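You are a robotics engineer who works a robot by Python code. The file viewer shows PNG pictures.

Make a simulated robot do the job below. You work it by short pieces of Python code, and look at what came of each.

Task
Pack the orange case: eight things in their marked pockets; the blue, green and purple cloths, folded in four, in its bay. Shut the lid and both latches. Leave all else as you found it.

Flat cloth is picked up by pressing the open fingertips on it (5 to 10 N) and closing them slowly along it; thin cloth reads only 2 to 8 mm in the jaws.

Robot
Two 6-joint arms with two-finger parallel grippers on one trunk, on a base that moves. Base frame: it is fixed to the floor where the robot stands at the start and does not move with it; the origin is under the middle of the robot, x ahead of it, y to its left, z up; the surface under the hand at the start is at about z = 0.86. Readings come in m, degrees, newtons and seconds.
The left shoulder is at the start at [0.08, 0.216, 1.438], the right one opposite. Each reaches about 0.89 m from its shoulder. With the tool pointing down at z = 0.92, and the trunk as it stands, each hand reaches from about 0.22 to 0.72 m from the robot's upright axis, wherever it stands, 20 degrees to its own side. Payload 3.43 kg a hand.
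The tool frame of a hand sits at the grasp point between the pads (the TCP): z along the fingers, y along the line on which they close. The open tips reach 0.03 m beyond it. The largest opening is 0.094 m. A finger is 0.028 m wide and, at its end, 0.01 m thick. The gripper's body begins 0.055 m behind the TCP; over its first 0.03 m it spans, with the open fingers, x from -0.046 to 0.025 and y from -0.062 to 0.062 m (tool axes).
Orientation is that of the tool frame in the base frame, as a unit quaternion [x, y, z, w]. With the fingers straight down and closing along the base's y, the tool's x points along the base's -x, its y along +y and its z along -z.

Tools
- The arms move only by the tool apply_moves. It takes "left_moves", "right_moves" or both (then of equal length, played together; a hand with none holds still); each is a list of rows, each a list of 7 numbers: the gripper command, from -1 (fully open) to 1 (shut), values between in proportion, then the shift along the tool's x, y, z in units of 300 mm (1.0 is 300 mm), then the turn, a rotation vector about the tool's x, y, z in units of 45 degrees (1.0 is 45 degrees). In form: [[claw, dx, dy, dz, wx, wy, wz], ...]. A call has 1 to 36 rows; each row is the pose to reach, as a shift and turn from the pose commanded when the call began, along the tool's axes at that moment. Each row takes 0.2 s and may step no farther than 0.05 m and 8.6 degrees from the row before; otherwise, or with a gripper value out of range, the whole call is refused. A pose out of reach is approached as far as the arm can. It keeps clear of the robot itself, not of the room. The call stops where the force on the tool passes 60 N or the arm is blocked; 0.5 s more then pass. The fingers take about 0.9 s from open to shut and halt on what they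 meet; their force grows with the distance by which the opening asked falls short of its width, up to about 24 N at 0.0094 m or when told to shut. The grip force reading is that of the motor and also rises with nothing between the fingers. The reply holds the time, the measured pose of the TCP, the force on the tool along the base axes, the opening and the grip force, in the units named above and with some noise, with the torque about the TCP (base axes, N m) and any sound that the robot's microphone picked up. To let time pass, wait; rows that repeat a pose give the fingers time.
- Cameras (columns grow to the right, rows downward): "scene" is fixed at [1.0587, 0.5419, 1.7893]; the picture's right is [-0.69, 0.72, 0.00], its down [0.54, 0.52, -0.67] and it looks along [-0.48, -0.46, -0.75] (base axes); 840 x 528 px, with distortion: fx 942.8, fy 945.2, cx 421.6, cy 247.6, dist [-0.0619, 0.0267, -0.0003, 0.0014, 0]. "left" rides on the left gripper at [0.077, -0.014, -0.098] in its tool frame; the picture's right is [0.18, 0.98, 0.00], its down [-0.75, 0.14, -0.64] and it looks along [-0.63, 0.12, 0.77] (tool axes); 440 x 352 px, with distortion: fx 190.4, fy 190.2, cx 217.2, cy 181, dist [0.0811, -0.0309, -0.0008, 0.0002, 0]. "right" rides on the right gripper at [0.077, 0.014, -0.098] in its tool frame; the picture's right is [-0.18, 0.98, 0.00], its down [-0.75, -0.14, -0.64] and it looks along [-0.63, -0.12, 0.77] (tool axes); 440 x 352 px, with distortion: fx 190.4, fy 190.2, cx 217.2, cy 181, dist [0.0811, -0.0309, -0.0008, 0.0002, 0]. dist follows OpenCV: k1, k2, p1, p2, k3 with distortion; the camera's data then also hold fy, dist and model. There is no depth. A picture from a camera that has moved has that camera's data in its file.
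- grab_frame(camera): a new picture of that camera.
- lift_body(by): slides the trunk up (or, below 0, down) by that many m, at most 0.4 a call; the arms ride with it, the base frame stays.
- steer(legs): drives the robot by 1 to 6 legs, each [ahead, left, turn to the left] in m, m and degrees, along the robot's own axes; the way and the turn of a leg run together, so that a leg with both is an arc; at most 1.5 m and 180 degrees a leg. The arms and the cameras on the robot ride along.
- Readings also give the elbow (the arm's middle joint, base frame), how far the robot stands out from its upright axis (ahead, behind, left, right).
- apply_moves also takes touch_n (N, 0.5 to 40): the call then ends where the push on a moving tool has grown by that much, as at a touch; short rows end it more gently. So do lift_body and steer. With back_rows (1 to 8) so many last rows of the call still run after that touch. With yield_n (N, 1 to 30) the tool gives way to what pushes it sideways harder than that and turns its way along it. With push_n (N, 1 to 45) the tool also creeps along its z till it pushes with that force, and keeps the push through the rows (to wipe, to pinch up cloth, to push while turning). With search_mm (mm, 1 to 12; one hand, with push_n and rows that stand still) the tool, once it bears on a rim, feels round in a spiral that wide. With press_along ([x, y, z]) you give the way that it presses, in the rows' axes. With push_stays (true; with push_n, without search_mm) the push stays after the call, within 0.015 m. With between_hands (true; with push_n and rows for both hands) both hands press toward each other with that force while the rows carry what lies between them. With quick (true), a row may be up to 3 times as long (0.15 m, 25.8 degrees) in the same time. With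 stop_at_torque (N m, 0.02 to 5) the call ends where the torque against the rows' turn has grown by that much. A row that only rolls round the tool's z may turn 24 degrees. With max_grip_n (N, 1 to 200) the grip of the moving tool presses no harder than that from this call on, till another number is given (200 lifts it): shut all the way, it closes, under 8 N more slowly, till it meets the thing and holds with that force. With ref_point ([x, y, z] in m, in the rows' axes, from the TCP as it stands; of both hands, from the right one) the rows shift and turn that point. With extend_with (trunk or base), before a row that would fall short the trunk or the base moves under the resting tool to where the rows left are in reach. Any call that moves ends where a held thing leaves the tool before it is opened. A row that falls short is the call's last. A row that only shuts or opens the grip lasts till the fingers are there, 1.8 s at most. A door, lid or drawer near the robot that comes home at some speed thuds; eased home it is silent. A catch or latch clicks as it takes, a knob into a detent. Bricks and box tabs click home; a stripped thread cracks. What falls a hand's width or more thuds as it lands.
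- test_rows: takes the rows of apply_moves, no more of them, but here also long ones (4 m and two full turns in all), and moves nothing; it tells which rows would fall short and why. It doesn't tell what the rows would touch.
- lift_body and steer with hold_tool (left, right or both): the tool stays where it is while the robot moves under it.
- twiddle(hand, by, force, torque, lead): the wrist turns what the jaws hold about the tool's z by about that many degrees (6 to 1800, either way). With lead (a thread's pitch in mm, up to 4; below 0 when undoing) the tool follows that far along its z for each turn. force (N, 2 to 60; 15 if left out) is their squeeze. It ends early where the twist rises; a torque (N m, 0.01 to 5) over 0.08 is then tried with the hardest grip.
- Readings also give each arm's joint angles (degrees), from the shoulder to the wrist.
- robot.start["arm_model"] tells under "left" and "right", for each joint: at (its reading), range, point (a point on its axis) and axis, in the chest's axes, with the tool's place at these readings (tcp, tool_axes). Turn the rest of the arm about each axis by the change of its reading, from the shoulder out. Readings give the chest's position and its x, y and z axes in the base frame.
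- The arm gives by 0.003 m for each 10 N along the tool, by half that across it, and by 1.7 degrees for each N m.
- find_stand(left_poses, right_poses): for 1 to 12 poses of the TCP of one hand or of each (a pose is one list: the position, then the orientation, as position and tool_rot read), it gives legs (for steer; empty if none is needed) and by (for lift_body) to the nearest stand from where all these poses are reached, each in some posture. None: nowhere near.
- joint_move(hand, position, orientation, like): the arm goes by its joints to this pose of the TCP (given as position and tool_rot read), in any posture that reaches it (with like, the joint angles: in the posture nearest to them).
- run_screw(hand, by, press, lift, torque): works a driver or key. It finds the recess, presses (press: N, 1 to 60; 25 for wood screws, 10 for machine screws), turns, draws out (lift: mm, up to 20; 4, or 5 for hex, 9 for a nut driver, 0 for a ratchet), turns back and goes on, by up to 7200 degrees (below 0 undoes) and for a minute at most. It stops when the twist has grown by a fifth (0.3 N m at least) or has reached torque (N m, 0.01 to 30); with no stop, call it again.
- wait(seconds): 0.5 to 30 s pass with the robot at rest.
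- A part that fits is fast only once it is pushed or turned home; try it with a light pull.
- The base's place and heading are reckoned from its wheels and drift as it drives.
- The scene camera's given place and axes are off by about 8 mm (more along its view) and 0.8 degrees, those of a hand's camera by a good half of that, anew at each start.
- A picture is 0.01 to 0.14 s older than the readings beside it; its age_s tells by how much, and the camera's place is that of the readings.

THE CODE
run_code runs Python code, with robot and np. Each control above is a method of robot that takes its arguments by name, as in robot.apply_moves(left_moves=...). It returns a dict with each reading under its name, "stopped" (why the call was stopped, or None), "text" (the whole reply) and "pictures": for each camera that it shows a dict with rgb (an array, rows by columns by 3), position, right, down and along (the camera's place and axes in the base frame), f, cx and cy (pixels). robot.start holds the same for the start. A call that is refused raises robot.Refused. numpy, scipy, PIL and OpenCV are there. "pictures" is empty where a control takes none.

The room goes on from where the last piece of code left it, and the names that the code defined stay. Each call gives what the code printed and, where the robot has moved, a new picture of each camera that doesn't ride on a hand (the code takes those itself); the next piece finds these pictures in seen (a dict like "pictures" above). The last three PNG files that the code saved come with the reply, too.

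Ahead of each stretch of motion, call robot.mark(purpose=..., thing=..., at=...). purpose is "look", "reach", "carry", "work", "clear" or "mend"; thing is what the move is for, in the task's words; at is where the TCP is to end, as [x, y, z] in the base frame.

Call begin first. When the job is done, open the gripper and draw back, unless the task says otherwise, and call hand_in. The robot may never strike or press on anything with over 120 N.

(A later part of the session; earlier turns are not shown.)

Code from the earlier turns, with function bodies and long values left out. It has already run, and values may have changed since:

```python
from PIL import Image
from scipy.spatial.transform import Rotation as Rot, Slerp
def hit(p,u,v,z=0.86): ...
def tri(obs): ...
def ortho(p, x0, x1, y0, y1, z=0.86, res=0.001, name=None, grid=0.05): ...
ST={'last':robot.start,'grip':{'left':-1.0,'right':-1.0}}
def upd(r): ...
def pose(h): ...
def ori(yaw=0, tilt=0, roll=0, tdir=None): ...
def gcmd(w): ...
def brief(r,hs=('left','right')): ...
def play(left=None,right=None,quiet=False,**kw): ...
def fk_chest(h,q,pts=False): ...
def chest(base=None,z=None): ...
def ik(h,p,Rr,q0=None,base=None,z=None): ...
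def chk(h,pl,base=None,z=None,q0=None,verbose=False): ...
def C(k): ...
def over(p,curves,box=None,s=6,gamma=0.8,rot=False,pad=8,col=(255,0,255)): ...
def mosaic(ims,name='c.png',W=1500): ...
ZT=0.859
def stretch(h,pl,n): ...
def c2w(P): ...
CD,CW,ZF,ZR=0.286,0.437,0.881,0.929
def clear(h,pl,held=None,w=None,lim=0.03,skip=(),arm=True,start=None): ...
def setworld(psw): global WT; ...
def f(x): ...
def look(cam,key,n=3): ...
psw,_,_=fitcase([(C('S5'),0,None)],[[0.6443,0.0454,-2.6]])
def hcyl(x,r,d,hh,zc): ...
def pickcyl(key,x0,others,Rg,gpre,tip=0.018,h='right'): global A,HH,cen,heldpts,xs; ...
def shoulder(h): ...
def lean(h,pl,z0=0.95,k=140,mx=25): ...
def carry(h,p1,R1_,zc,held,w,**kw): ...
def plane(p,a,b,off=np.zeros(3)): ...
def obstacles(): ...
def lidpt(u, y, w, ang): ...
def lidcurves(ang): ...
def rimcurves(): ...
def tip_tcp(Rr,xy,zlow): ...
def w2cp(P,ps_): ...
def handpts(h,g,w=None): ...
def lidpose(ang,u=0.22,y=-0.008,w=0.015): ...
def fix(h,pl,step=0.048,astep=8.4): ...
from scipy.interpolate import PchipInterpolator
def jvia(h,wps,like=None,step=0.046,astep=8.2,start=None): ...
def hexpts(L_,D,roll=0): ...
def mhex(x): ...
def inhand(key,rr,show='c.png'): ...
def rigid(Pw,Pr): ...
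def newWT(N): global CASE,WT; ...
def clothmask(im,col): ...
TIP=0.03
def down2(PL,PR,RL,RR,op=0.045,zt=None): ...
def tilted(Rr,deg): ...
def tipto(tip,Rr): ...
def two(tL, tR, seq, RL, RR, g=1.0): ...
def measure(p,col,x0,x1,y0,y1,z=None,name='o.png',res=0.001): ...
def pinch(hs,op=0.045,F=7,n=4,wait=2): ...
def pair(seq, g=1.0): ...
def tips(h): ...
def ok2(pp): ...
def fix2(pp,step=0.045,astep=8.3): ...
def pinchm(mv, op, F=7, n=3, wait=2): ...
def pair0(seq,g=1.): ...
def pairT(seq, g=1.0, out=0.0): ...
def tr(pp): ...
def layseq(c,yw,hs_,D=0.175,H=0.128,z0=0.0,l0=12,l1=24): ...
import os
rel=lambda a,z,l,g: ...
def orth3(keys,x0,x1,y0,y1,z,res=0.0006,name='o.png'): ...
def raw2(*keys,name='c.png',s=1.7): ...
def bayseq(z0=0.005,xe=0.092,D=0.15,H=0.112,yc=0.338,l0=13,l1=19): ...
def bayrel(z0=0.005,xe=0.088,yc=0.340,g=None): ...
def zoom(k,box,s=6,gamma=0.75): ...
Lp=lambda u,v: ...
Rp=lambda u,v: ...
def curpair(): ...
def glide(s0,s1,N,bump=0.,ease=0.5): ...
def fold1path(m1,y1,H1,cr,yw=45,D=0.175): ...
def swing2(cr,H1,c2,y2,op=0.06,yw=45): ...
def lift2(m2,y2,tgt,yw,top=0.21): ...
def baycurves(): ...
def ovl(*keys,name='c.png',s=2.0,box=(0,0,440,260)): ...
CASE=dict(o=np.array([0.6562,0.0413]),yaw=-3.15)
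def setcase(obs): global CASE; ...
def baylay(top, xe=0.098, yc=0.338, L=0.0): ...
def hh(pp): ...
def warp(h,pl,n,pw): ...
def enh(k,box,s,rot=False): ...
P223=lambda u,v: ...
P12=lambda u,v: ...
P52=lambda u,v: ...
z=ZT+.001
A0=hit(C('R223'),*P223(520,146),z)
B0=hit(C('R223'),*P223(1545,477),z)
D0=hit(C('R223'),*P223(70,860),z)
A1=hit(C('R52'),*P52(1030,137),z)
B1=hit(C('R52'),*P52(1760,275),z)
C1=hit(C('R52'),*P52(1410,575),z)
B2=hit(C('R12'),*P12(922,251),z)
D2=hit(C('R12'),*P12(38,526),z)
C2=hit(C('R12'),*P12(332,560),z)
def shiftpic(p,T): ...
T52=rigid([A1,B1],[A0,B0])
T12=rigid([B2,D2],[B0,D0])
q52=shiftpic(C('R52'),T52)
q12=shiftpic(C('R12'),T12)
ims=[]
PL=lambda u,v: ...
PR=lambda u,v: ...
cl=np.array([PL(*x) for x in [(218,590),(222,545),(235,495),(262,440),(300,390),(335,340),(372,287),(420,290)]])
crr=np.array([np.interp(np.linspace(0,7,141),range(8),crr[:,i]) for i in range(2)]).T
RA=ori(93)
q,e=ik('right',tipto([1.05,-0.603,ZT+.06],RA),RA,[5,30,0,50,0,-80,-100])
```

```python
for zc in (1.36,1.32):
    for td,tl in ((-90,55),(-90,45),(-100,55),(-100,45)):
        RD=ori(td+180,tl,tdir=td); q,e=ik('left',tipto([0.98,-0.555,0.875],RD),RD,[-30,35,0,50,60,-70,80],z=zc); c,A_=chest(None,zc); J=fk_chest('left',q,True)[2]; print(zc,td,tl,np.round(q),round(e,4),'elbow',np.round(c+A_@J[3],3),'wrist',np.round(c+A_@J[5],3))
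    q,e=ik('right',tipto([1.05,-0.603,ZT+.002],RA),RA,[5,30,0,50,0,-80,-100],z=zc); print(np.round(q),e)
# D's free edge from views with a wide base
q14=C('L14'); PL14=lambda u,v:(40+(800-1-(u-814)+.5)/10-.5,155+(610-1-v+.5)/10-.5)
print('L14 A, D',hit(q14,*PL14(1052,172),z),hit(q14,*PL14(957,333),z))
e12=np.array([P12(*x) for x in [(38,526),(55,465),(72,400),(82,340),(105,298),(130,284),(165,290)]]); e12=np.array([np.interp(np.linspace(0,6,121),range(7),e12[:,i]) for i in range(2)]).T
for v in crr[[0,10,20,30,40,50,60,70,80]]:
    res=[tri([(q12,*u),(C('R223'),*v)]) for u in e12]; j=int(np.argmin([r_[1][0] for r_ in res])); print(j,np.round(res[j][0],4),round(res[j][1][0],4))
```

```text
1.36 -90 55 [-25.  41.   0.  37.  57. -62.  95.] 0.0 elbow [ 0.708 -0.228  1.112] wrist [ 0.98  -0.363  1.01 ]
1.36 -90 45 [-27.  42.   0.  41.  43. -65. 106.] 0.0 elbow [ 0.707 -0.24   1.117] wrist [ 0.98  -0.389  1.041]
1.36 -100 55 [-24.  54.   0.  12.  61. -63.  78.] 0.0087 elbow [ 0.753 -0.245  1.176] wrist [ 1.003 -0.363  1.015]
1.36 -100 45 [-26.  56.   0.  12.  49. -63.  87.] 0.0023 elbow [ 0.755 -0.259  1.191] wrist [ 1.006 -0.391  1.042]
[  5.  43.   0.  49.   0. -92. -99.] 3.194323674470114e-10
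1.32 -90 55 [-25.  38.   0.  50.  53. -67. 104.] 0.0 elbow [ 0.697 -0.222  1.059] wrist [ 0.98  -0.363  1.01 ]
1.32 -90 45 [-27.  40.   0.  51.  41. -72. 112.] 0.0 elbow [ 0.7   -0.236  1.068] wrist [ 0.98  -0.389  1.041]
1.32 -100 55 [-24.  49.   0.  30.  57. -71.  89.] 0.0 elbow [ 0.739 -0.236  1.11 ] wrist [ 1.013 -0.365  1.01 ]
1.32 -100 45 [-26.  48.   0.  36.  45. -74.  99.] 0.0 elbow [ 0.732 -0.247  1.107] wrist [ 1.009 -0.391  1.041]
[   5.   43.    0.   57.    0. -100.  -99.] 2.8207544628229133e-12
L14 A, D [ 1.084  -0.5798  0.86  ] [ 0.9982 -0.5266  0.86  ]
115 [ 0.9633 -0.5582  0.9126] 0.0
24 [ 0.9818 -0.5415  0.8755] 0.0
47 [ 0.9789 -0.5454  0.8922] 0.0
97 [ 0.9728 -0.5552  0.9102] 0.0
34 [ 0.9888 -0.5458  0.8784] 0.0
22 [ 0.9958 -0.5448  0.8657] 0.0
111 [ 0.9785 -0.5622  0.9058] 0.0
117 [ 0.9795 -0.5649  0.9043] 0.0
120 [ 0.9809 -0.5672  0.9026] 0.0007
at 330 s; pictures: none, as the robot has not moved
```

```python
robot.mark(purpose='reach',thing='purple cloth',at=[1.05,-0.603,0.95])
r=upd(robot.lift_body(by=-0.10,hold_tool='both')); brief(r); print(r['chest position'])
RD=ori(85,50,tdir=-95); dD=RD.apply([0,0,1]); tD=np.array([0.976,-0.557,0.874]); gD=gcmd(0.036); RA=ori(93); gA=gcmd(0.030)
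preD=tD-0.05*dD
pl=jvia('left',[(tipto(preD,RD),RD,gD)],like=[[-25,38,0,50,50,-70,100]]); pr=jvia('right',[(tipto([1.048,-0.607,ZT+0.07],RA),RA,gA)],like=[[5,40,0,60,0,-100,-99]])
n=max(len(pl),len(pr)); pp={'left':stretch('left',pl,n),'right':stretch('right',pr,n)}
print(n,ok2(pp)); hh(pp); clear('left',pp['left']); clear('right',pp['right']); chk('left',pp['left']); chk('right',pp['right'])
print(np.round([x[0]+x[1].apply([0,0,TIP]) for x in pp['left']],3)); print(np.round([x[0]+x[1].apply([0,0,TIP]) for x in pp['right']],3)[::3])
```

```text
t=332.0 stopped=None
 left p=[0.918, -0.4401, 0.9885] q=[0.415, 0.89, -0.08, 0.174] F=[0.4, 0.0, -1.8] open=0.0597 gf=0.0 j=[-33.0, 27.0, 0.0, 96.9, 5.9, -102.4, -13.4]
 right p=[0.9937, -0.6382, 1.0009] q=[0.025, 0.992, -0.005, 0.121] F=[-0.6, 0.4, -1.7] open=0.085 gf=0.0 j=[9.7, 30.2, 0.0, 95.8, 1.8, -112.1, -7.1]
[0.3851, -0.3241, 1.3383]
18 True
hand-hand mm [110 104  96  90  86  83  78  74  73  73  72  70  69  67  65  65  65  63]
clearance mm: all > 30 | rows 18
clearance mm: body-wall 23@17, fore-wall 28@17 | rows 18
left rows 18 max err 0.0000 at 17 qmin [ -32.   28.    0.   54.    9. -101.   -6.] qmax [-22.  38.   0.  94.  48. -78. 104.]
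right rows 18 max err 0.0000 at 17 qmin [   5.   31.    0.   64.   -0. -112.  -99.] qmax [   9.   44.    0.   94.    2. -108.  -12.]
[[ 0.929 -0.456  0.954]
 [ 0.932 -0.462  0.948]
 [ 0.935 -0.469  0.942]
 [ 0.937 -0.474  0.937]
 [ 0.94  -0.48   0.933]
 [ 0.942 -0.485  0.928]
 [ 0.945 -0.49   0.925]
 [ 0.947 -0.494  0.921]
 [ 0.95  -0.498  0.918]
 [ 0.952 -0.502  0.916]
 [ 0.955 -0.505  0.914]
 [ 0.958 -0.508  0.912]
 [ 0.961 -0.511  0.91 ]
 [ 0.964 -0.513  0.909]
 [ 0.968 -0.515  0.908]
 [ 0.971 -0.517  0.907]
 [ 0.975 -0.518  0.907]
 [ 0.979 -0.519  0.906]]
[[ 1.005 -0.637  0.969]
 [ 1.015 -0.633  0.961]
 [ 1.025 -0.628  0.953]
 [ 1.033 -0.623  0.946]
 [ 1.04  -0.617  0.939]
 [ 1.045 -0.611  0.933]]
at 332 s; pictures: scene
```

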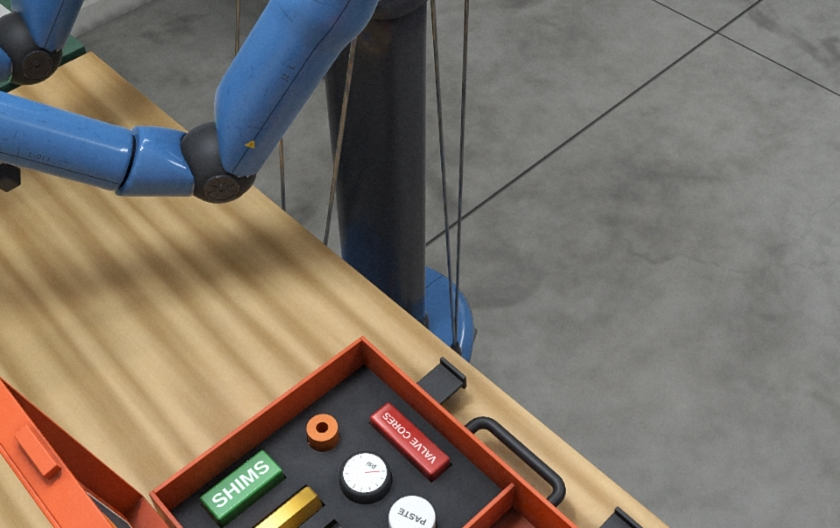

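```python
print('rim BR seen',hit(C('L221'),426/1.7,119/1.7,ZR),'model',c2w([CD,0,ZR]))
robot.mark(purpose='reach',thing='purple cloth',at=[float(x) for x in pp['left'][-1][0]])
r=play(**pp)
a=look('left','L224',6); b=look('right','R224',6); raw2('L224','R224')
```

```text
rim BR seen [0.939  0.0077 0.929 ] model [0.9351 0.0181 0.929 ]
t=336.2 stopped=None
 left p=[0.9809, -0.4962, 0.9245] q=[-0.612, 0.668, -0.284, -0.314] F=[-1.8, 1.8, -3.2] open=0.0355 gf=0.0 j=[-22.3, 38.6, 0.0, 54.0, 48.2, -77.9, 104.3]
 right p=[1.048, -0.607, 0.9584] q=[0.725, -0.689, -0.001, -0.002] F=[-0.8, -1.3, 1.8] open=0.03 gf=0.0 j=[5.2, 43.7, 0.0, 64.0, 0.2, -107.7, -99.3]
  >left joints allow a turn about the tool's z of: [270.0, -60.0]
  >right joints allow a turn about the tool's z of: [270.0, -70.0]
at 336 s; pictures: scene, c.png
```

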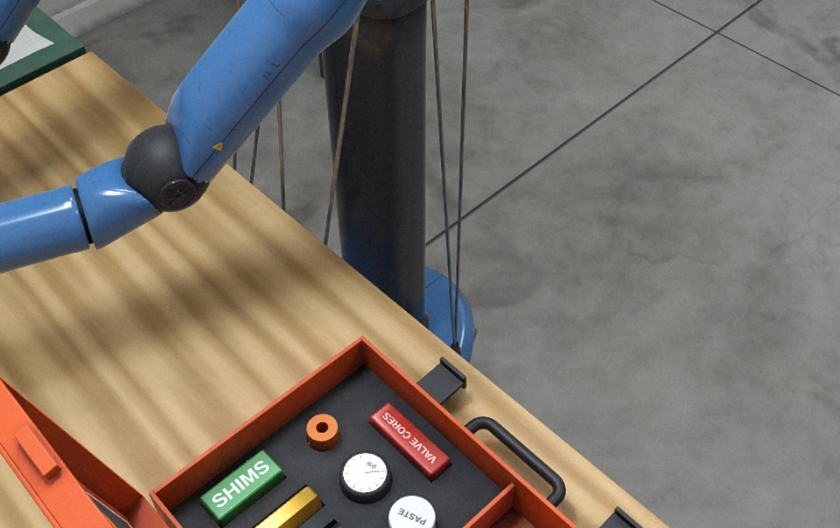

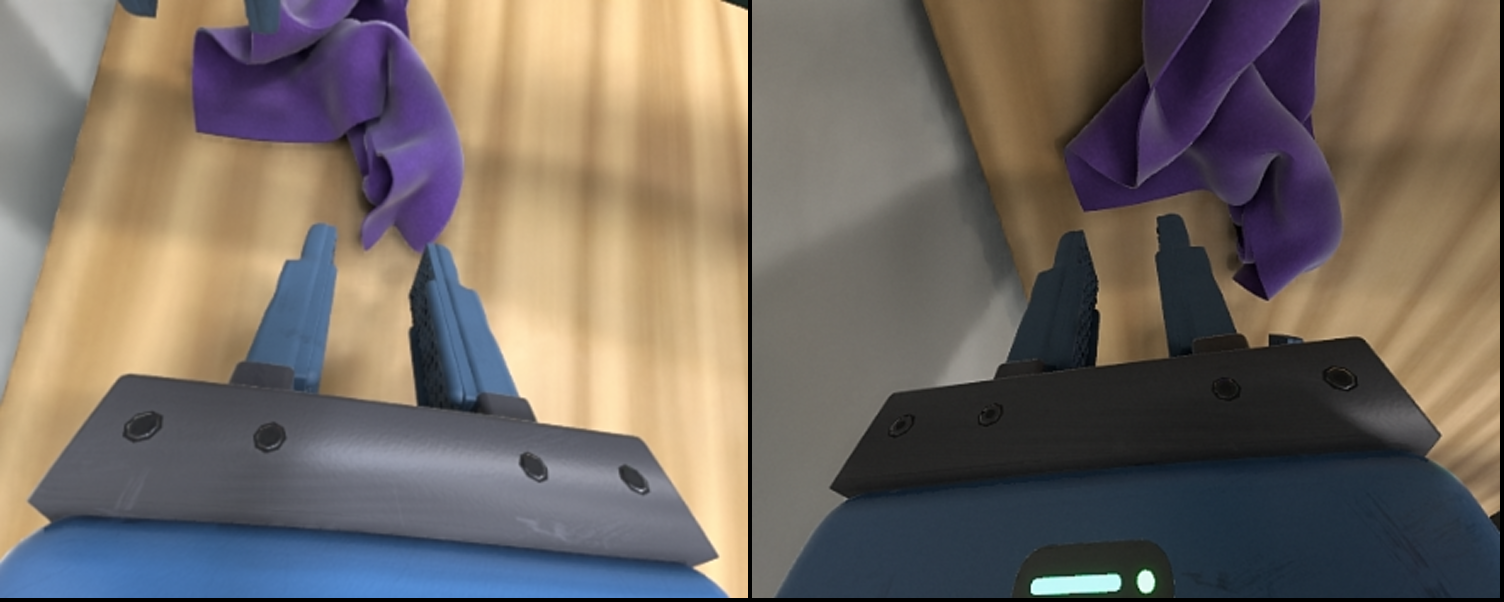

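```python
def padcurves(tip,Rr,op,ln=0.02):
    out=[]
    for s in (1,-1):
        out.append(np.array(tip)+Rr.apply([[-.014,s*op/2,0],[.014,s*op/2,0],[.014,s*(op/2+.0105),0],[-.014,s*(op/2+.0105),0],[-.014,s*op/2,0]]))
        if ln: out.append(np.array(tip)+Rr.apply([[-.014,s*op/2,-ln],[-.014,s*op/2,0],[.014,s*op/2,0],[.014,s*op/2,-ln]]))
    return out
tA=np.array([1.050,-0.603,ZT+.001])
cv_=padcurves(tD,RD,0.036)+padcurves(tA,RA,0.030,0)
mosaic([over(C('L224'),cv_,box=(100,0,300,170),s=4.6,gamma=0.7,col=(0,255,255)),over(C('R224'),cv_,box=(170,30,370,200),s=4.6,gamma=0.55,col=(0,255,255))],'c.png',W=1900)
print('D tip',tri([(C('L224'),366/1.7,250/1.7),(C('R224'),(1233-752)/1.7,281/1.7)]), 'A',tri([(C('L224'),196/1.7,131/1.7),(C('R224'),(1084-752)/1.7,211/1.7)]))
```

```text
D tip (array([ 0.9788, -0.5382,  0.8683]), [0.0002961489320930158, 0.0002961489320928032]) A (array([ 1.0742, -0.5998,  0.8611]), [0.000978259739818404, 0.0009782597398185146])
at 336 s; pictures: c.png
```

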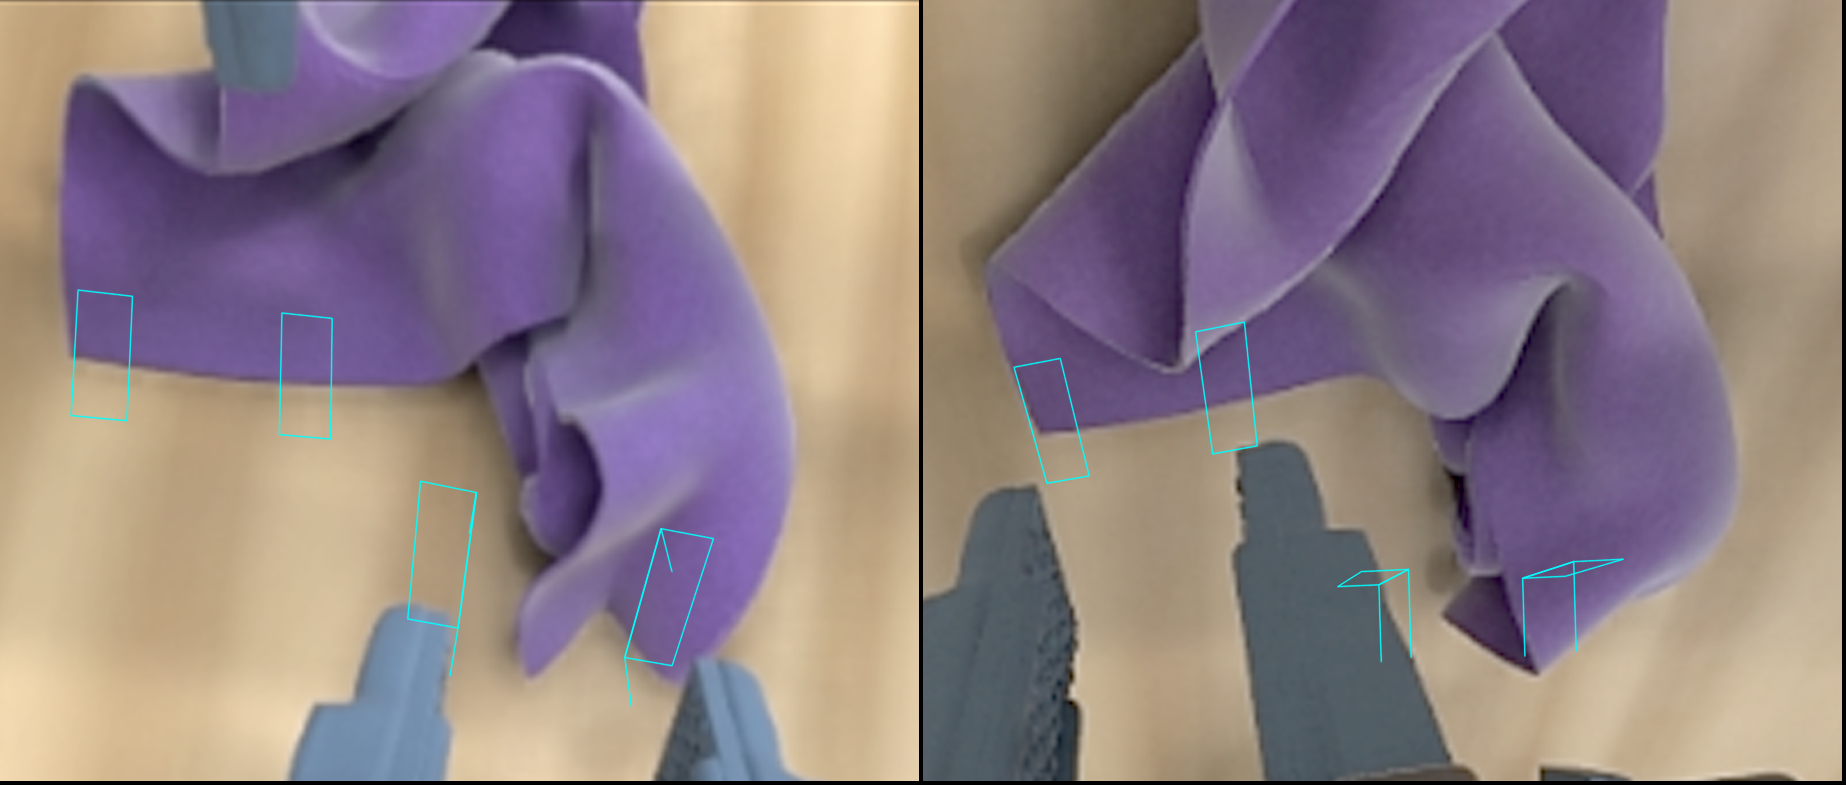

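```python
RD=ori(77,50,tdir=-103); dD=RD.apply([0,0,1]); tD=np.array([0.9768,-0.555,0.8745]); gD=gcmd(0.026)
tA=np.array([1.0495,-0.604,ZT+.005])
pl=[(tipto(tD-d*dD,RD),RD if d<0.04 else pose('left')[1]*Rot.from_rotvec((pose('left')[1].inv()*RD).as_rotvec()*0.6),gD) for d in (0.044,0.034,0.02,0.008,0)]
pr=[(tipto(tA+[0,0.002*(d>0.02),d],RA),RA,gA) for d in (0.052,0.038,0.022,0.008,0)]
pp={'left':pl,'right':pr}; assert ok2(pp); hh(pp); clear('left',pl); chk('left',pl); chk('right',pr)
robot.mark(purpose='reach',thing='purple cloth',at=[float(x) for x in pl[-1][0]])
r=play(**pp)
a=look('left','L225',3); b=look('right','R225',3)
mosaic([zoom('L225',(100,0,320,200),4.2,0.7),zoom('R225',(120,20,340,220),4.2,0.55)],'c.png',W=1900)
```

```text
hand-hand mm [52 45 40 34 29]
row 4 IK short 0.0016 [-25.  57.   0.  12.  54. -67.  82.]
clearance mm: fing-table 5@4 | rows 5
left rows 5 max err 0.0016 at 4 qmin [-25.  44.   0.  12.  50. -78.  82.] qmax [-22.  57.   0.  43.  54. -67.  97.]
right rows 5 max err 0.0000 at 3 qmin [   5.   43.    0.   54.   -0. -106.  -99.] qmax [  5.  44.   0.  62.  -0. -97. -99.]
t=337.7 stopped=None
 left p=[0.981, -0.5323, 0.8942] q=[-0.562, 0.71, -0.265, -0.33] F=[1.3, 0.7, -3.5] open=0.0265 gf=0.0 j=[-25.0, 57.4, 0.0, 11.6, 54.4, -66.7, 81.1]
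 right p=[1.0504, -0.6032, 0.8938] q=[0.724, -0.69, 0.002, 0.0] F=[-1.1, 0.8, 0.2] open=0.03 gf=0.1 j=[4.7, 42.6, 0.0, 54.5, -0.2, -96.9, -98.8]
  >left joints allow a turn about the tool's z of: [250.0, -90.0]
  >right joints allow a turn about the tool's z of: [270.0, -70.0]
at 338 s; pictures: scene, c.png
```

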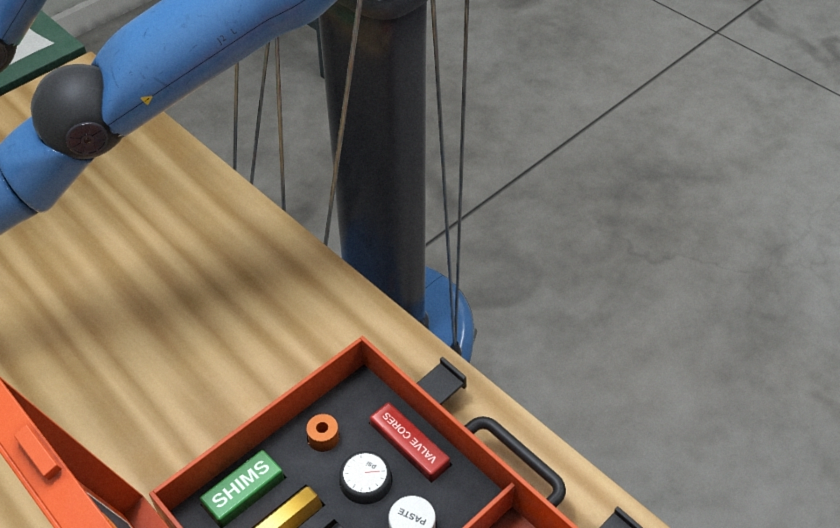

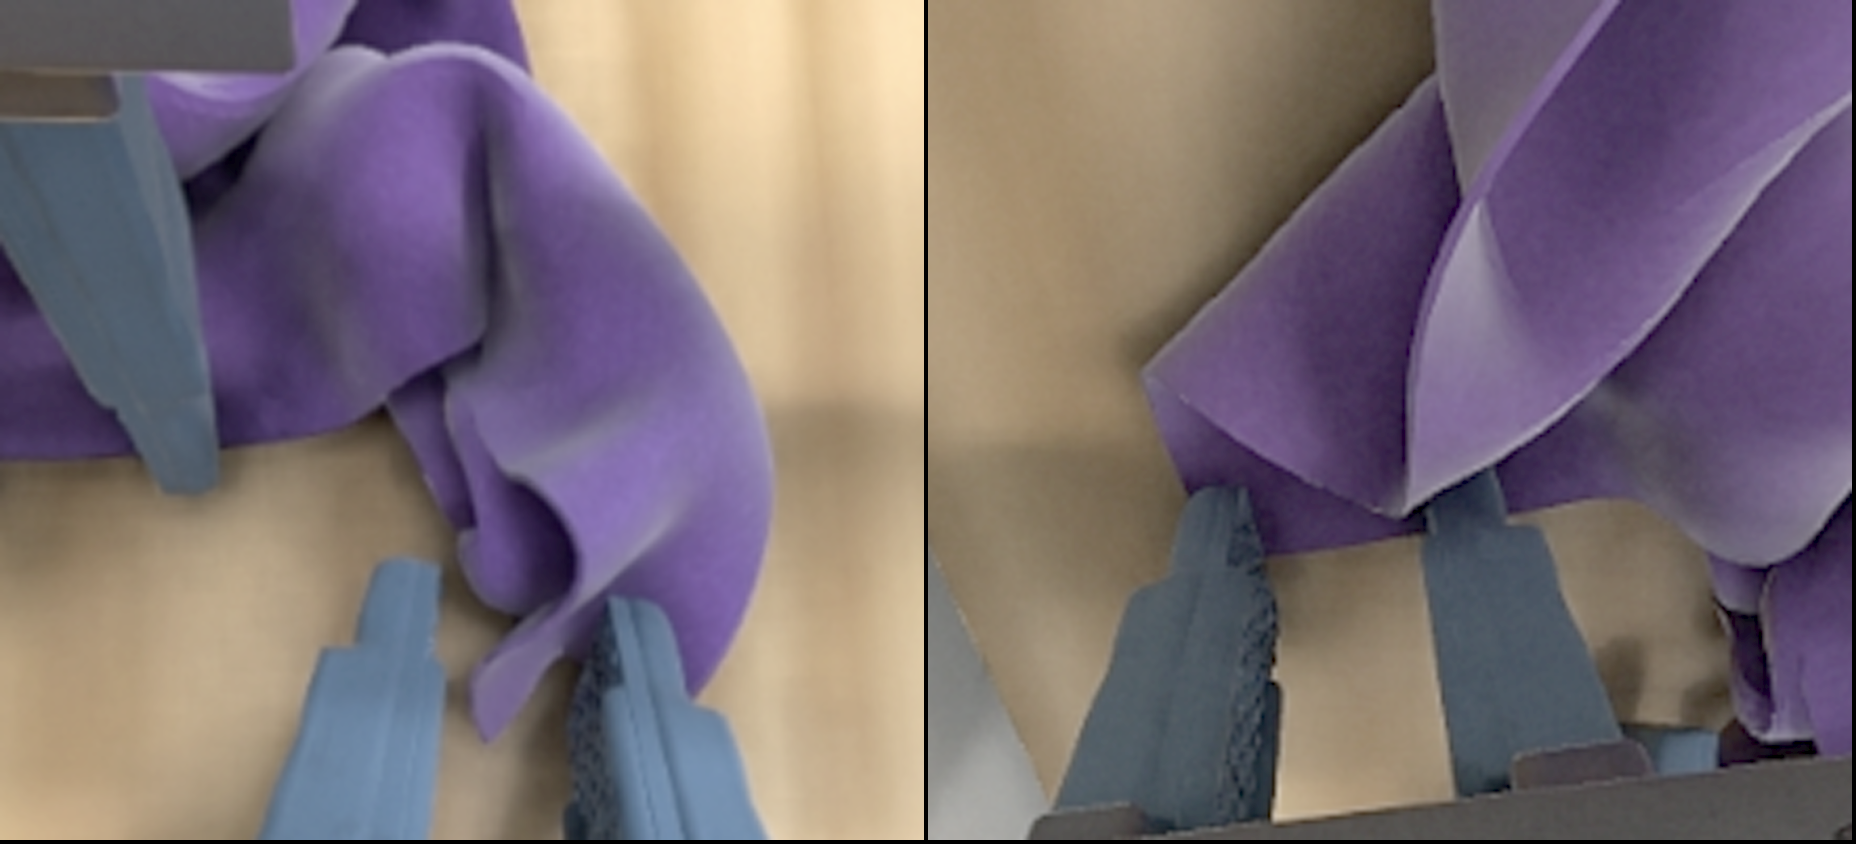

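```python
ZL=lambda u,v:(C('L225'),100+(u+.5)/4.2-.5,(v+.5)/4.2-.5); ZRr=lambda u,v:(C('R225'),120+(u-928+.5)/4.2-.5,20+(v+.5)/4.2-.5)
pL,RLq=pose('left')
for n,l,r_ in (('loop end',(515,612),(1765,738)),('loop2',(462,535),(1720,600)),('loop3',(470,585),(1735,700))):
    X,e=tri([ZL(*l),ZRr(*r_)]); print(n,np.round(X,4),np.round(e,4),'in tool',np.round(RLq.inv().apply(X-pL),4))
for zz in (0.86,0.87,0.88): X=hit(*ZL(515,612),zz); print(zz,np.round(X,4),np.round(RLq.inv().apply(X-pL),4))
print('D tip',np.round(RLq.inv().apply(np.array([0.9788,-0.5382,0.866])-pL),4))
```

```text
loop end [ 0.9753 -0.5594  0.8811] [0.0001 0.0001] in tool [ 0.0078 -0.0001  0.0302]
loop2 [ 0.9809 -0.5809  0.8649] [0.0001 0.0001] in tool [ 0.008  -0.0104  0.0558]
loop3 [ 0.9812 -0.5663  0.8772] [0.0009 0.0009] in tool [ 0.0083 -0.0074  0.0369]
0.86 [ 0.9713 -0.5669  0.86  ] [-0.0031  0.0022  0.05  ]
0.87 [ 0.9732 -0.5633  0.87  ] [0.0021 0.0011 0.0406]
0.88 [ 0.9751 -0.5597  0.88  ] [ 0.0072 -0.      0.0312]
D tip [-0.0175  0.0013  0.0235]
at 338 s; pictures: none, as the robot has not moved
```

```python
robot.mark(purpose='work',thing='purple cloth',at=[float(x) for x in pL])
p1=pL-0.0025*RLq.apply([0,0,1])
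r=play(left=[(p1,RLq,0.7),(p1,RLq,1.0),(p1,RLq,1.0)])
robot.mark(purpose='work',thing='purple cloth',at=[float(x) for x in pose('right')[0]])
r=pinch(('right',),op=0.030,F=7,n=3,wait=2); brief(r)
a=look('left','L226',3); b=look('right','R226',3)
mosaic([zoom('L226',(100,0,320,200),4.2,0.7),zoom('R226',(120,20,340,220),4.2,0.55)],'c.png',W=1900)
```

```text
t=338.8 stopped=None
 left p=[0.9818, -0.531, 0.8948] q=[-0.563, 0.71, -0.266, -0.33] F=[0.8, 0.4, -4.0] open=0.002 gf=23.9 j=[-24.8, 55.7, 0.0, 15.5, 53.6, -68.0, 82.8]
  >left joints allow a turn about the tool's z of: [250.0, -90.0]
t=340.8 stopped=None
 right p=[1.0507, -0.6031, 0.8916] q=[0.724, -0.69, 0.005, 0.0] F=[1.4, 0.4, 5.3] open=0.0023 gf=23.9 j=[4.7, 42.7, 0.0, 53.9, -0.3, -96.2, -98.7]
  >right joints allow a turn about the tool's z of: [270.0, -70.0]
t=340.8 stopped=None
 left p=[0.9812, -0.5305, 0.8954] q=[-0.563, 0.71, -0.266, -0.33] F=[0.5, 0.3, -3.9] open=0.002 gf=24.2 j=[-24.8, 55.7, 0.0, 15.4, 53.7, -68.0, 82.8]
 right p=[1.0507, -0.6031, 0.8916] q=[0.724, -0.69, 0.005, 0.0] F=[1.4, 0.4, 5.3] open=0.0023 gf=23.9 j=[4.7, 42.7, 0.0, 53.9, -0.3, -96.2, -98.7]
  >right joints allow a turn about the tool's z of: [270.0, -70.0]
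at 341 s; pictures: scene, c.png
```

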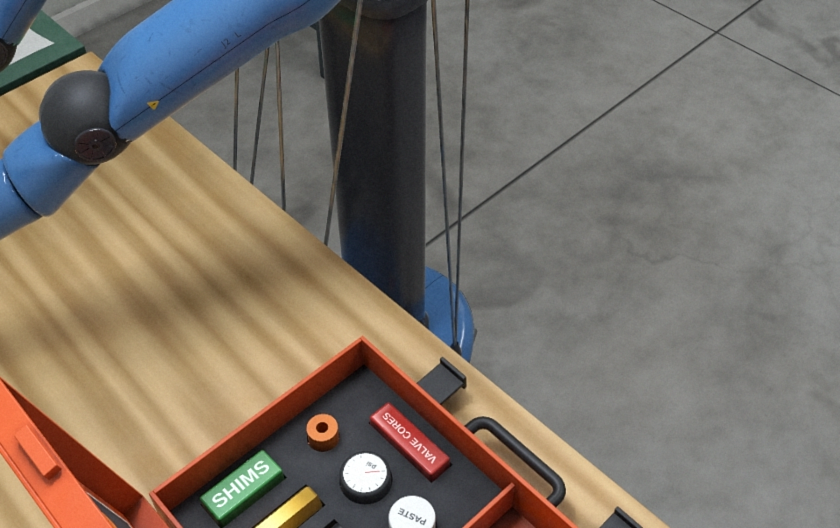

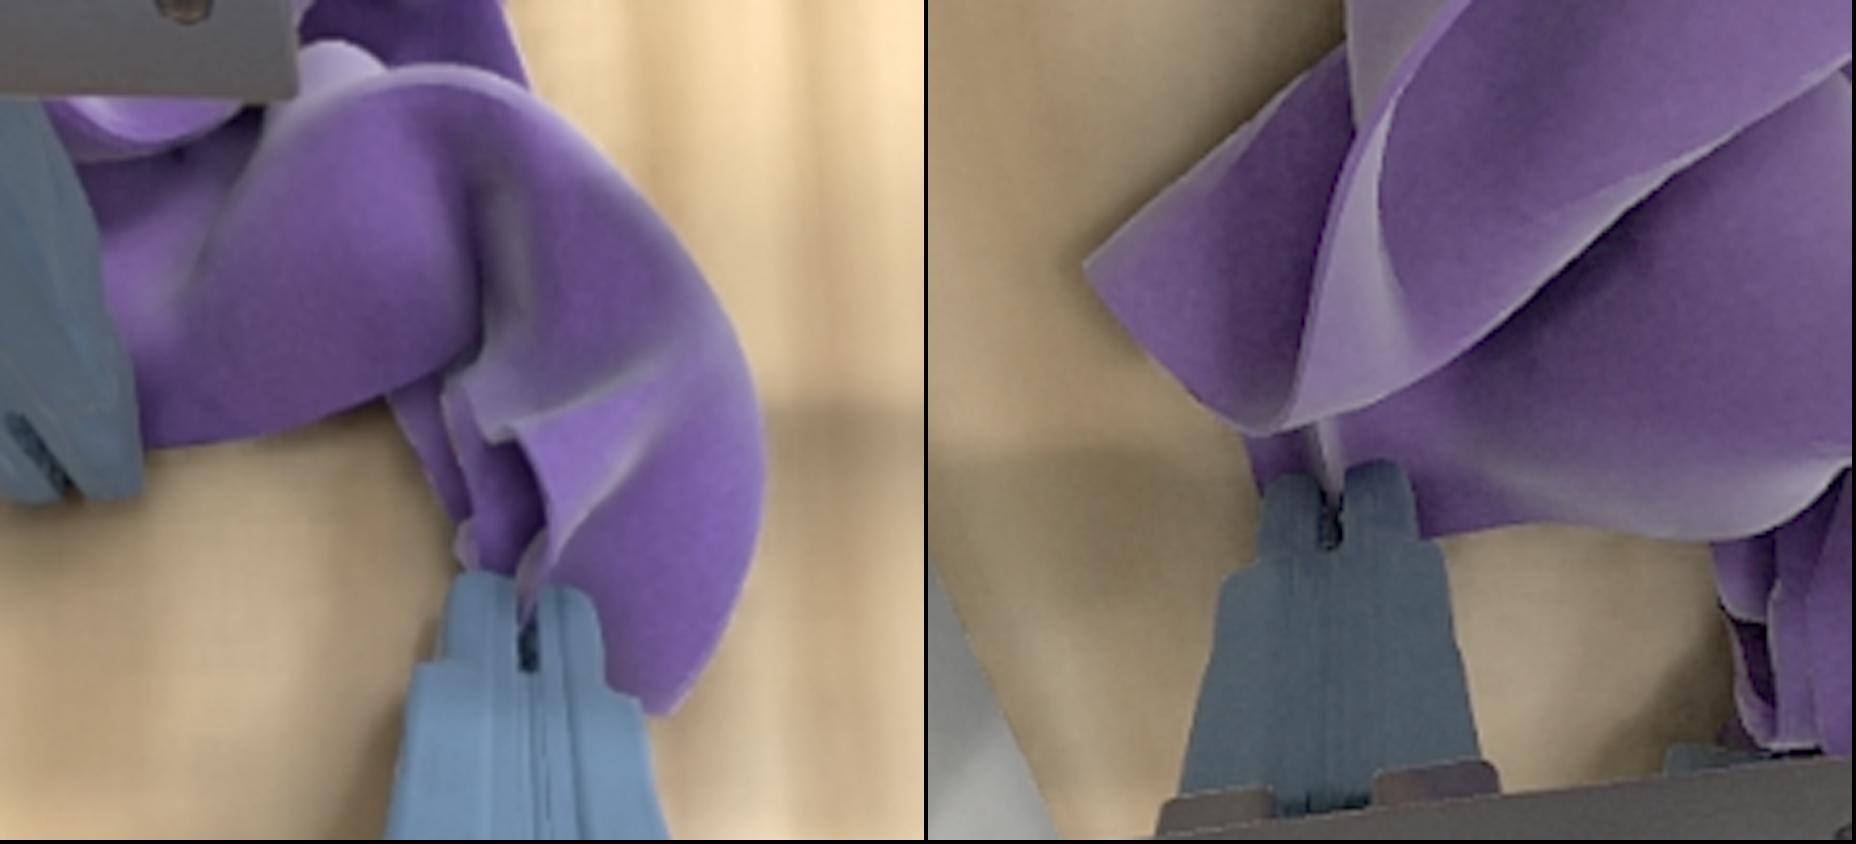

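```python
def pairP(seq,g=1.):
    # right closes along the held edge; left holds the sheet flat (camera inward)
    o={'left':[],'right':[]}
    for s in seq:
        x,y,hs_,z,l,yw=s[:6]; f_=np.array([np.cos(np.radians(yw)),np.sin(np.radians(yw)),0]); l_=np.array([-f_[1],f_[0],0]); gg=s[6] if len(s)>6 else g
        Ln=Rot.from_rotvec(-l_*np.radians(l)); RL_=Ln*ori(yw+90); RR_=Ln*ori(yw)
        o['left'].append((tipto(np.array([x,y,ZT+z])+hs_*l_,RL_),RL_,gg)); o['right'].append((tipto(np.array([x,y,ZT+z])-hs_*l_,RR_),RR_,gg))
    return o
def tippath(h,keys,n):
    # keys: (tip, R); smooth through them from the present pose
    p,R0_=pose(h); T=[p+R0_.apply([0,0,TIP])]+[np.array(k[0],float) for k in keys]; Rs=Rot.concatenate([R0_]+[k[1] for k in keys])
    t=np.r_[0,[k[2] for k in keys]]; from scipy.spatial.transform import Slerp
    sp=PchipInterpolator(t,np.array(T)); sl=Slerp(t,Rs); return [(tipto(sp(u),sl(u)),sl(u),ST['grip'][h]) for u in np.linspace(0,1,n+1)[1:]]
E=pairP([(0.93,-0.47,0.09,0.175,27,0)]); tp=lambda x:x[0]+x[1].apply([0,0,TIP])
sl=lambda a,b,u:a*Rot.from_rotvec((a.inv()*b).as_rotvec()*u)
RL0,RR0=pose('left')[1],pose('right')[1]
pl=tippath('left',[([0.968,-0.52,0.895],sl(RL0,E['left'][0][1],0.1),0.18),([0.945,-0.445,0.965],sl(RL0,E['left'][0][1],0.5),0.55),(tp(E['left'][0]),E['left'][0][1],1)],14)
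pr=tippath('right',[([1.047,-0.598,0.885],sl(RR0,E['right'][0][1],0.08),0.15),([1.0,-0.585,0.965],sl(RR0,E['right'][0][1],0.52),0.55),(tp(E['right'][0]),E['right'][0][1],1)],14)
pp={'left':pl,'right':pr}; print(ok2(pp)); hh(pp); chk('left',pl); chk('right',pr); clear('right',pr); clear('left',pl)
print(np.round([np.linalg.norm(tp(a)-tp(b)) for a,b in zip(pl,pr)],3))
for h in pp:
    Rr=[pose(h)[1]]+[x[1] for x in pp[h]]; print(np.round([np.degrees((a.inv()*b).magnitude()) for a,b in zip(Rr,Rr[1:])],1))
```

```text
right hand would fall short: row 13, 14 (row 13: joint 5 at its end (1 is at the shoulder); short by 0.01 m and 4.0 degrees; the last pose is in reach with the trunk moved by 0.05 m; with extend_with the robot looks for a place from which the rows are in reach)
False
hand-hand mm [43 50 51 51 51 52 51 49 45 40 36 31 26 21]
left rows 14 max err 0.0000 at 0 qmin [ -36.   28.    0.   37.  -18. -114.   93.] qmax [-24.  46.   0. 109.  48. -75. 120.]
right rows 14 max err 0.0071 at 13 qmin [   2.   17.    0.   58.    1. -115.  -95.] qmax [  7.  42.   0. 126.   8. -98.  -2.]
row 11 IK short 0.0022 [   4.   21.    0.  118.    6. -115.  -17.]
row 12 IK short 0.0047 [   3.   19.    0.  122.    4. -115.   -9.]
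row 13 IK short 0.0071 [   2.   17.    0.  126.    2. -115.   -2.]
clearance mm: fing-table 6@0, body-wall 24@0 | rows 14
clearance mm: fing-table 8@0 | rows 14
[0.098 0.105 0.113 0.121 0.13  0.138 0.146 0.152 0.158 0.164 0.168 0.173
 0.177 0.18 ]
[2.4 2.4 3.5 4.7 4.7 4.7 4.7 4.7 4.8 4.8 4.8 4.8 4.8 4.8]
[3.6 3.6 7.1 7.5 7.5 7.5 7.5 7.5 7.3 7.3 7.3 7.3 7.3 7.3]
at 341 s; pictures: scene
```

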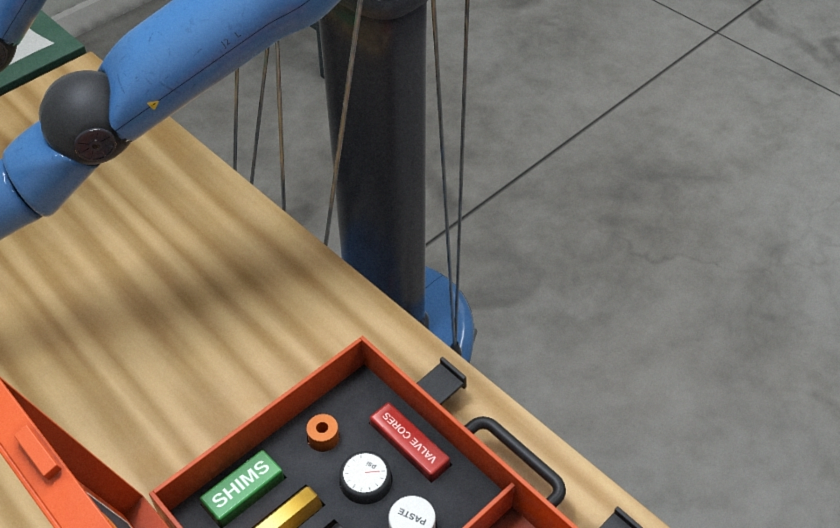

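```python
E=pairP([(0.955,-0.47,0.092,0.175,31,0)])
pl=tippath('left',[([0.970,-0.52,0.895],sl(RL0,E['left'][0][1],0.1),0.18),([0.958,-0.445,0.965],sl(RL0,E['left'][0][1],0.5),0.55),(tp(E['left'][0]),E['left'][0][1],1)],14)
pr=tippath('right',[([1.047,-0.598,0.885],sl(RR0,E['right'][0][1],0.08),0.15),([1.01,-0.585,0.965],sl(RR0,E['right'][0][1],0.52),0.55),(tp(E['right'][0]),E['right'][0][1],1)],14)
pp={'left':pl,'right':pr}; assert ok2(pp); hh(pp)
robot.mark(purpose='work',thing='purple cloth',at=[float(x) for x in pr[-1][0]+[0,0,0.1]])
r=play(**pp)
if not r['stopped']:
    r=upd(robot.lift_body(by=0.10)); brief(r); print(r['chest position'])
a=look('left','L227',1); b=look('right','R227',1); raw2('L227','R227')
```

```text
hand-hand mm [43 51 53 53 54 55 54 52 48 44 39 35 30 25]
t=344.2 stopped=None
 left p=[0.9389, -0.3788, 1.0599] q=[0.682, -0.681, 0.188, -0.189] F=[-0.6, -0.8, -2.1] open=0.002 gf=23.9 j=[-35.2, 28.1, 0.0, 107.2, -18.9, -108.7, 116.1]
 right p=[0.9405, -0.5617, 1.0555] q=[-0.001, 0.964, 0.0, 0.266] F=[0.3, -3.0, -3.0] open=0.0023 gf=23.8 j=[1.9, 18.4, 0.0, 123.2, 1.8, -110.7, -2.1]
  >left joints allow a turn about the tool's z of: [280.0, -50.0]
  >right joints allow a turn about the tool's z of: [170.0, -170.0]
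t=346.0 stopped=None
 left p=[0.9394, -0.3789, 1.1589] q=[-0.681, 0.682, -0.188, 0.19] F=[-1.4, 0.1, -1.2] open=0.002 gf=23.7 j=[-35.3, 28.0, 0.0, 107.2, -18.9, -108.5, 116.1]
 right p=[0.9408, -0.562, 1.1549] q=[-0.002, 0.964, 0.0, 0.266] F=[-0.2, -1.7, -2.8] open=0.0023 gf=23.8 j=[2.0, 18.3, 0.0, 123.1, 1.9, -110.7, -2.3]
[0.3851, -0.324, 1.4384]
at 346 s; pictures: scene, c.png
```

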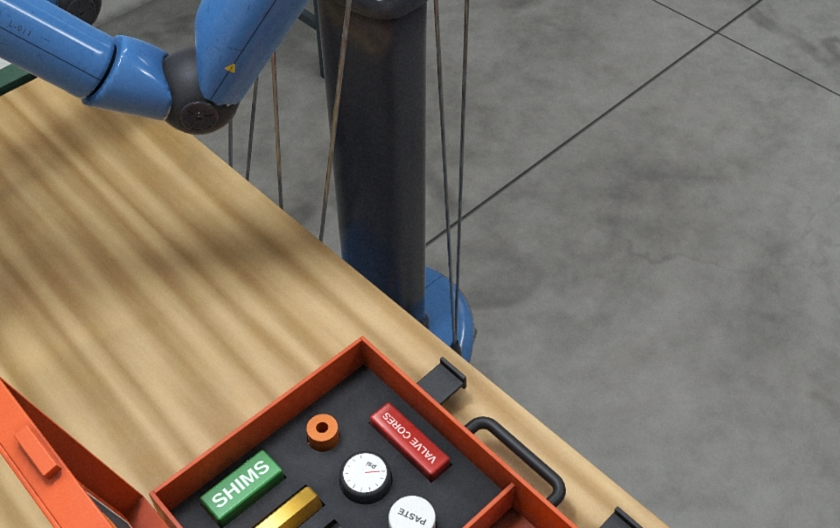

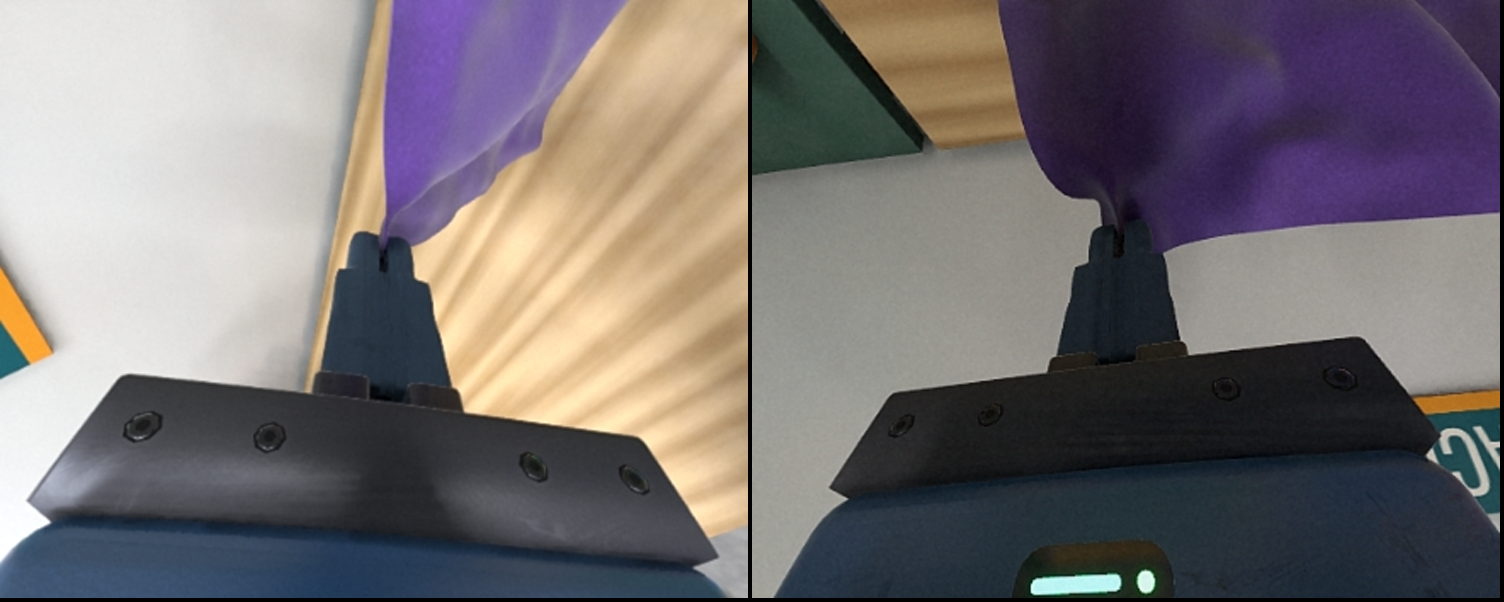

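```python
S=[(0.975,-0.458,0.274,29),(1.0,-0.432,0.274,27),(1.025,-0.40,0.273,25),(1.045,-0.368,0.272,23),(1.057,-0.345,0.268,22),(1.06,-0.335,0.26,21),(1.052,-0.333,0.247,21),(1.033,-0.332,0.234,21),(1.007,-0.331,0.218,22),(0.978,-0.33,0.198,23),(0.947,-0.33,0.173,24),(0.915,-0.33,0.146,24),(0.884,-0.33,0.118,24),(0.854,-0.33,0.09,23),(0.826,-0.33,0.063,22),(0.801,-0.33,0.04,21),(0.779,-0.33,0.022,20),(0.763,-0.33,0.013,20),(0.753,-0.33,0.011,20)]
pp=pairP([(x,y,0.0925,z,l,0) for x,y,z,l in S]); print(ok2(pp)); hh(pp); chk('left',pp['left']); chk('right',pp['right']); clear('left',pp['left']); clear('right',pp['right'])
rel=pairP([(0.753+a,-0.33,0.0925,z,l,0,gcmd(0.024)) for a,z,l in ((0,.011,20),(-0.01,.02,18),(-0.024,.032,15),(-0.03,.055,13))]); print(ok2({h:pp[h]+rel[h] for h in pp}))
```

```text
True
hand-hand mm [26 26 26 26 26 26 26 26 26 26 26 26 26 26 26 26 26 26 26]
left rows 19 max err 0.0000 at 8 qmin [ -32.  -18.    0.   90.  -16. -109.  102.] qmax [-13.  37.   0. 117.  -5. -81. 122.]
right rows 19 max err 0.0000 at 8 qmin [ -30.  -18.    0.   89.  -10. -112.   -1.] qmax [  0.  38.   0. 118.   1. -81.  29.]
clearance mm: fing-table 7@18 | rows 19
clearance mm: fing-table 6@18 | rows 19
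True
at 349 s; pictures: scene
```

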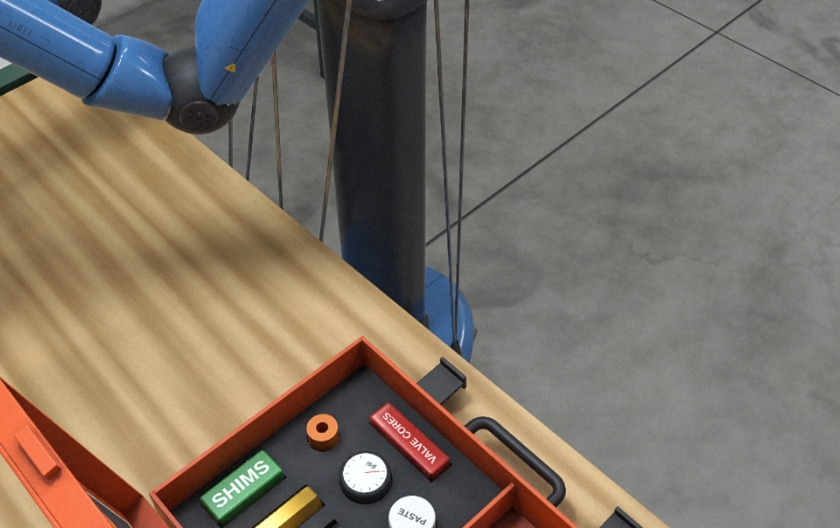

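```python
S2=[(x,-0.47+(y+0.47)*(0.17/0.14),z,l) for x,y,z,l in S]
pp=pairP([(x,y,0.0925,z,l,0) for x,y,z,l in S2]); assert ok2(pp)
robot.mark(purpose='work',thing='purple cloth',at=[float(x) for x in pp['right'][-1][0]])
r=play(**pp)
a=look('left','L228',3); b=look('right','R228',3); s=look('scene','S228',3); raw2('L228','R228')
CASE=dict(o=CASE['o']+[0.002,-0.009],yaw=CASE['yaw']-0.4); setworld(psw[0])
orth3(['L228','R228','S228'],0.68,1.08,-0.5,-0.1,ZT+0.002,res=0.0007)
```

```text
t=353.3 stopped=None
 left p=[0.7416, -0.2084, 0.8983] q=[0.697, -0.695, 0.128, -0.123] F=[-0.5, -0.4, -1.2] open=0.002 gf=23.9 j=[-24.6, -21.2, 0.0, 118.4, -8.6, -78.7, 116.3]
 right p=[0.7423, -0.3916, 0.8991] q=[0.001, 0.985, 0.001, 0.173] F=[0.5, -0.9, -0.4] open=0.0023 gf=24.7 j=[-36.3, -15.3, 0.0, 114.2, -11.3, -82.6, 35.0]
  >left joints allow a turn about the tool's z of: [280.0, -50.0]
  >right joints allow a turn about the tool's z of: [130.0, -200.0]
at 353 s; pictures: scene, c.png, o.png
```

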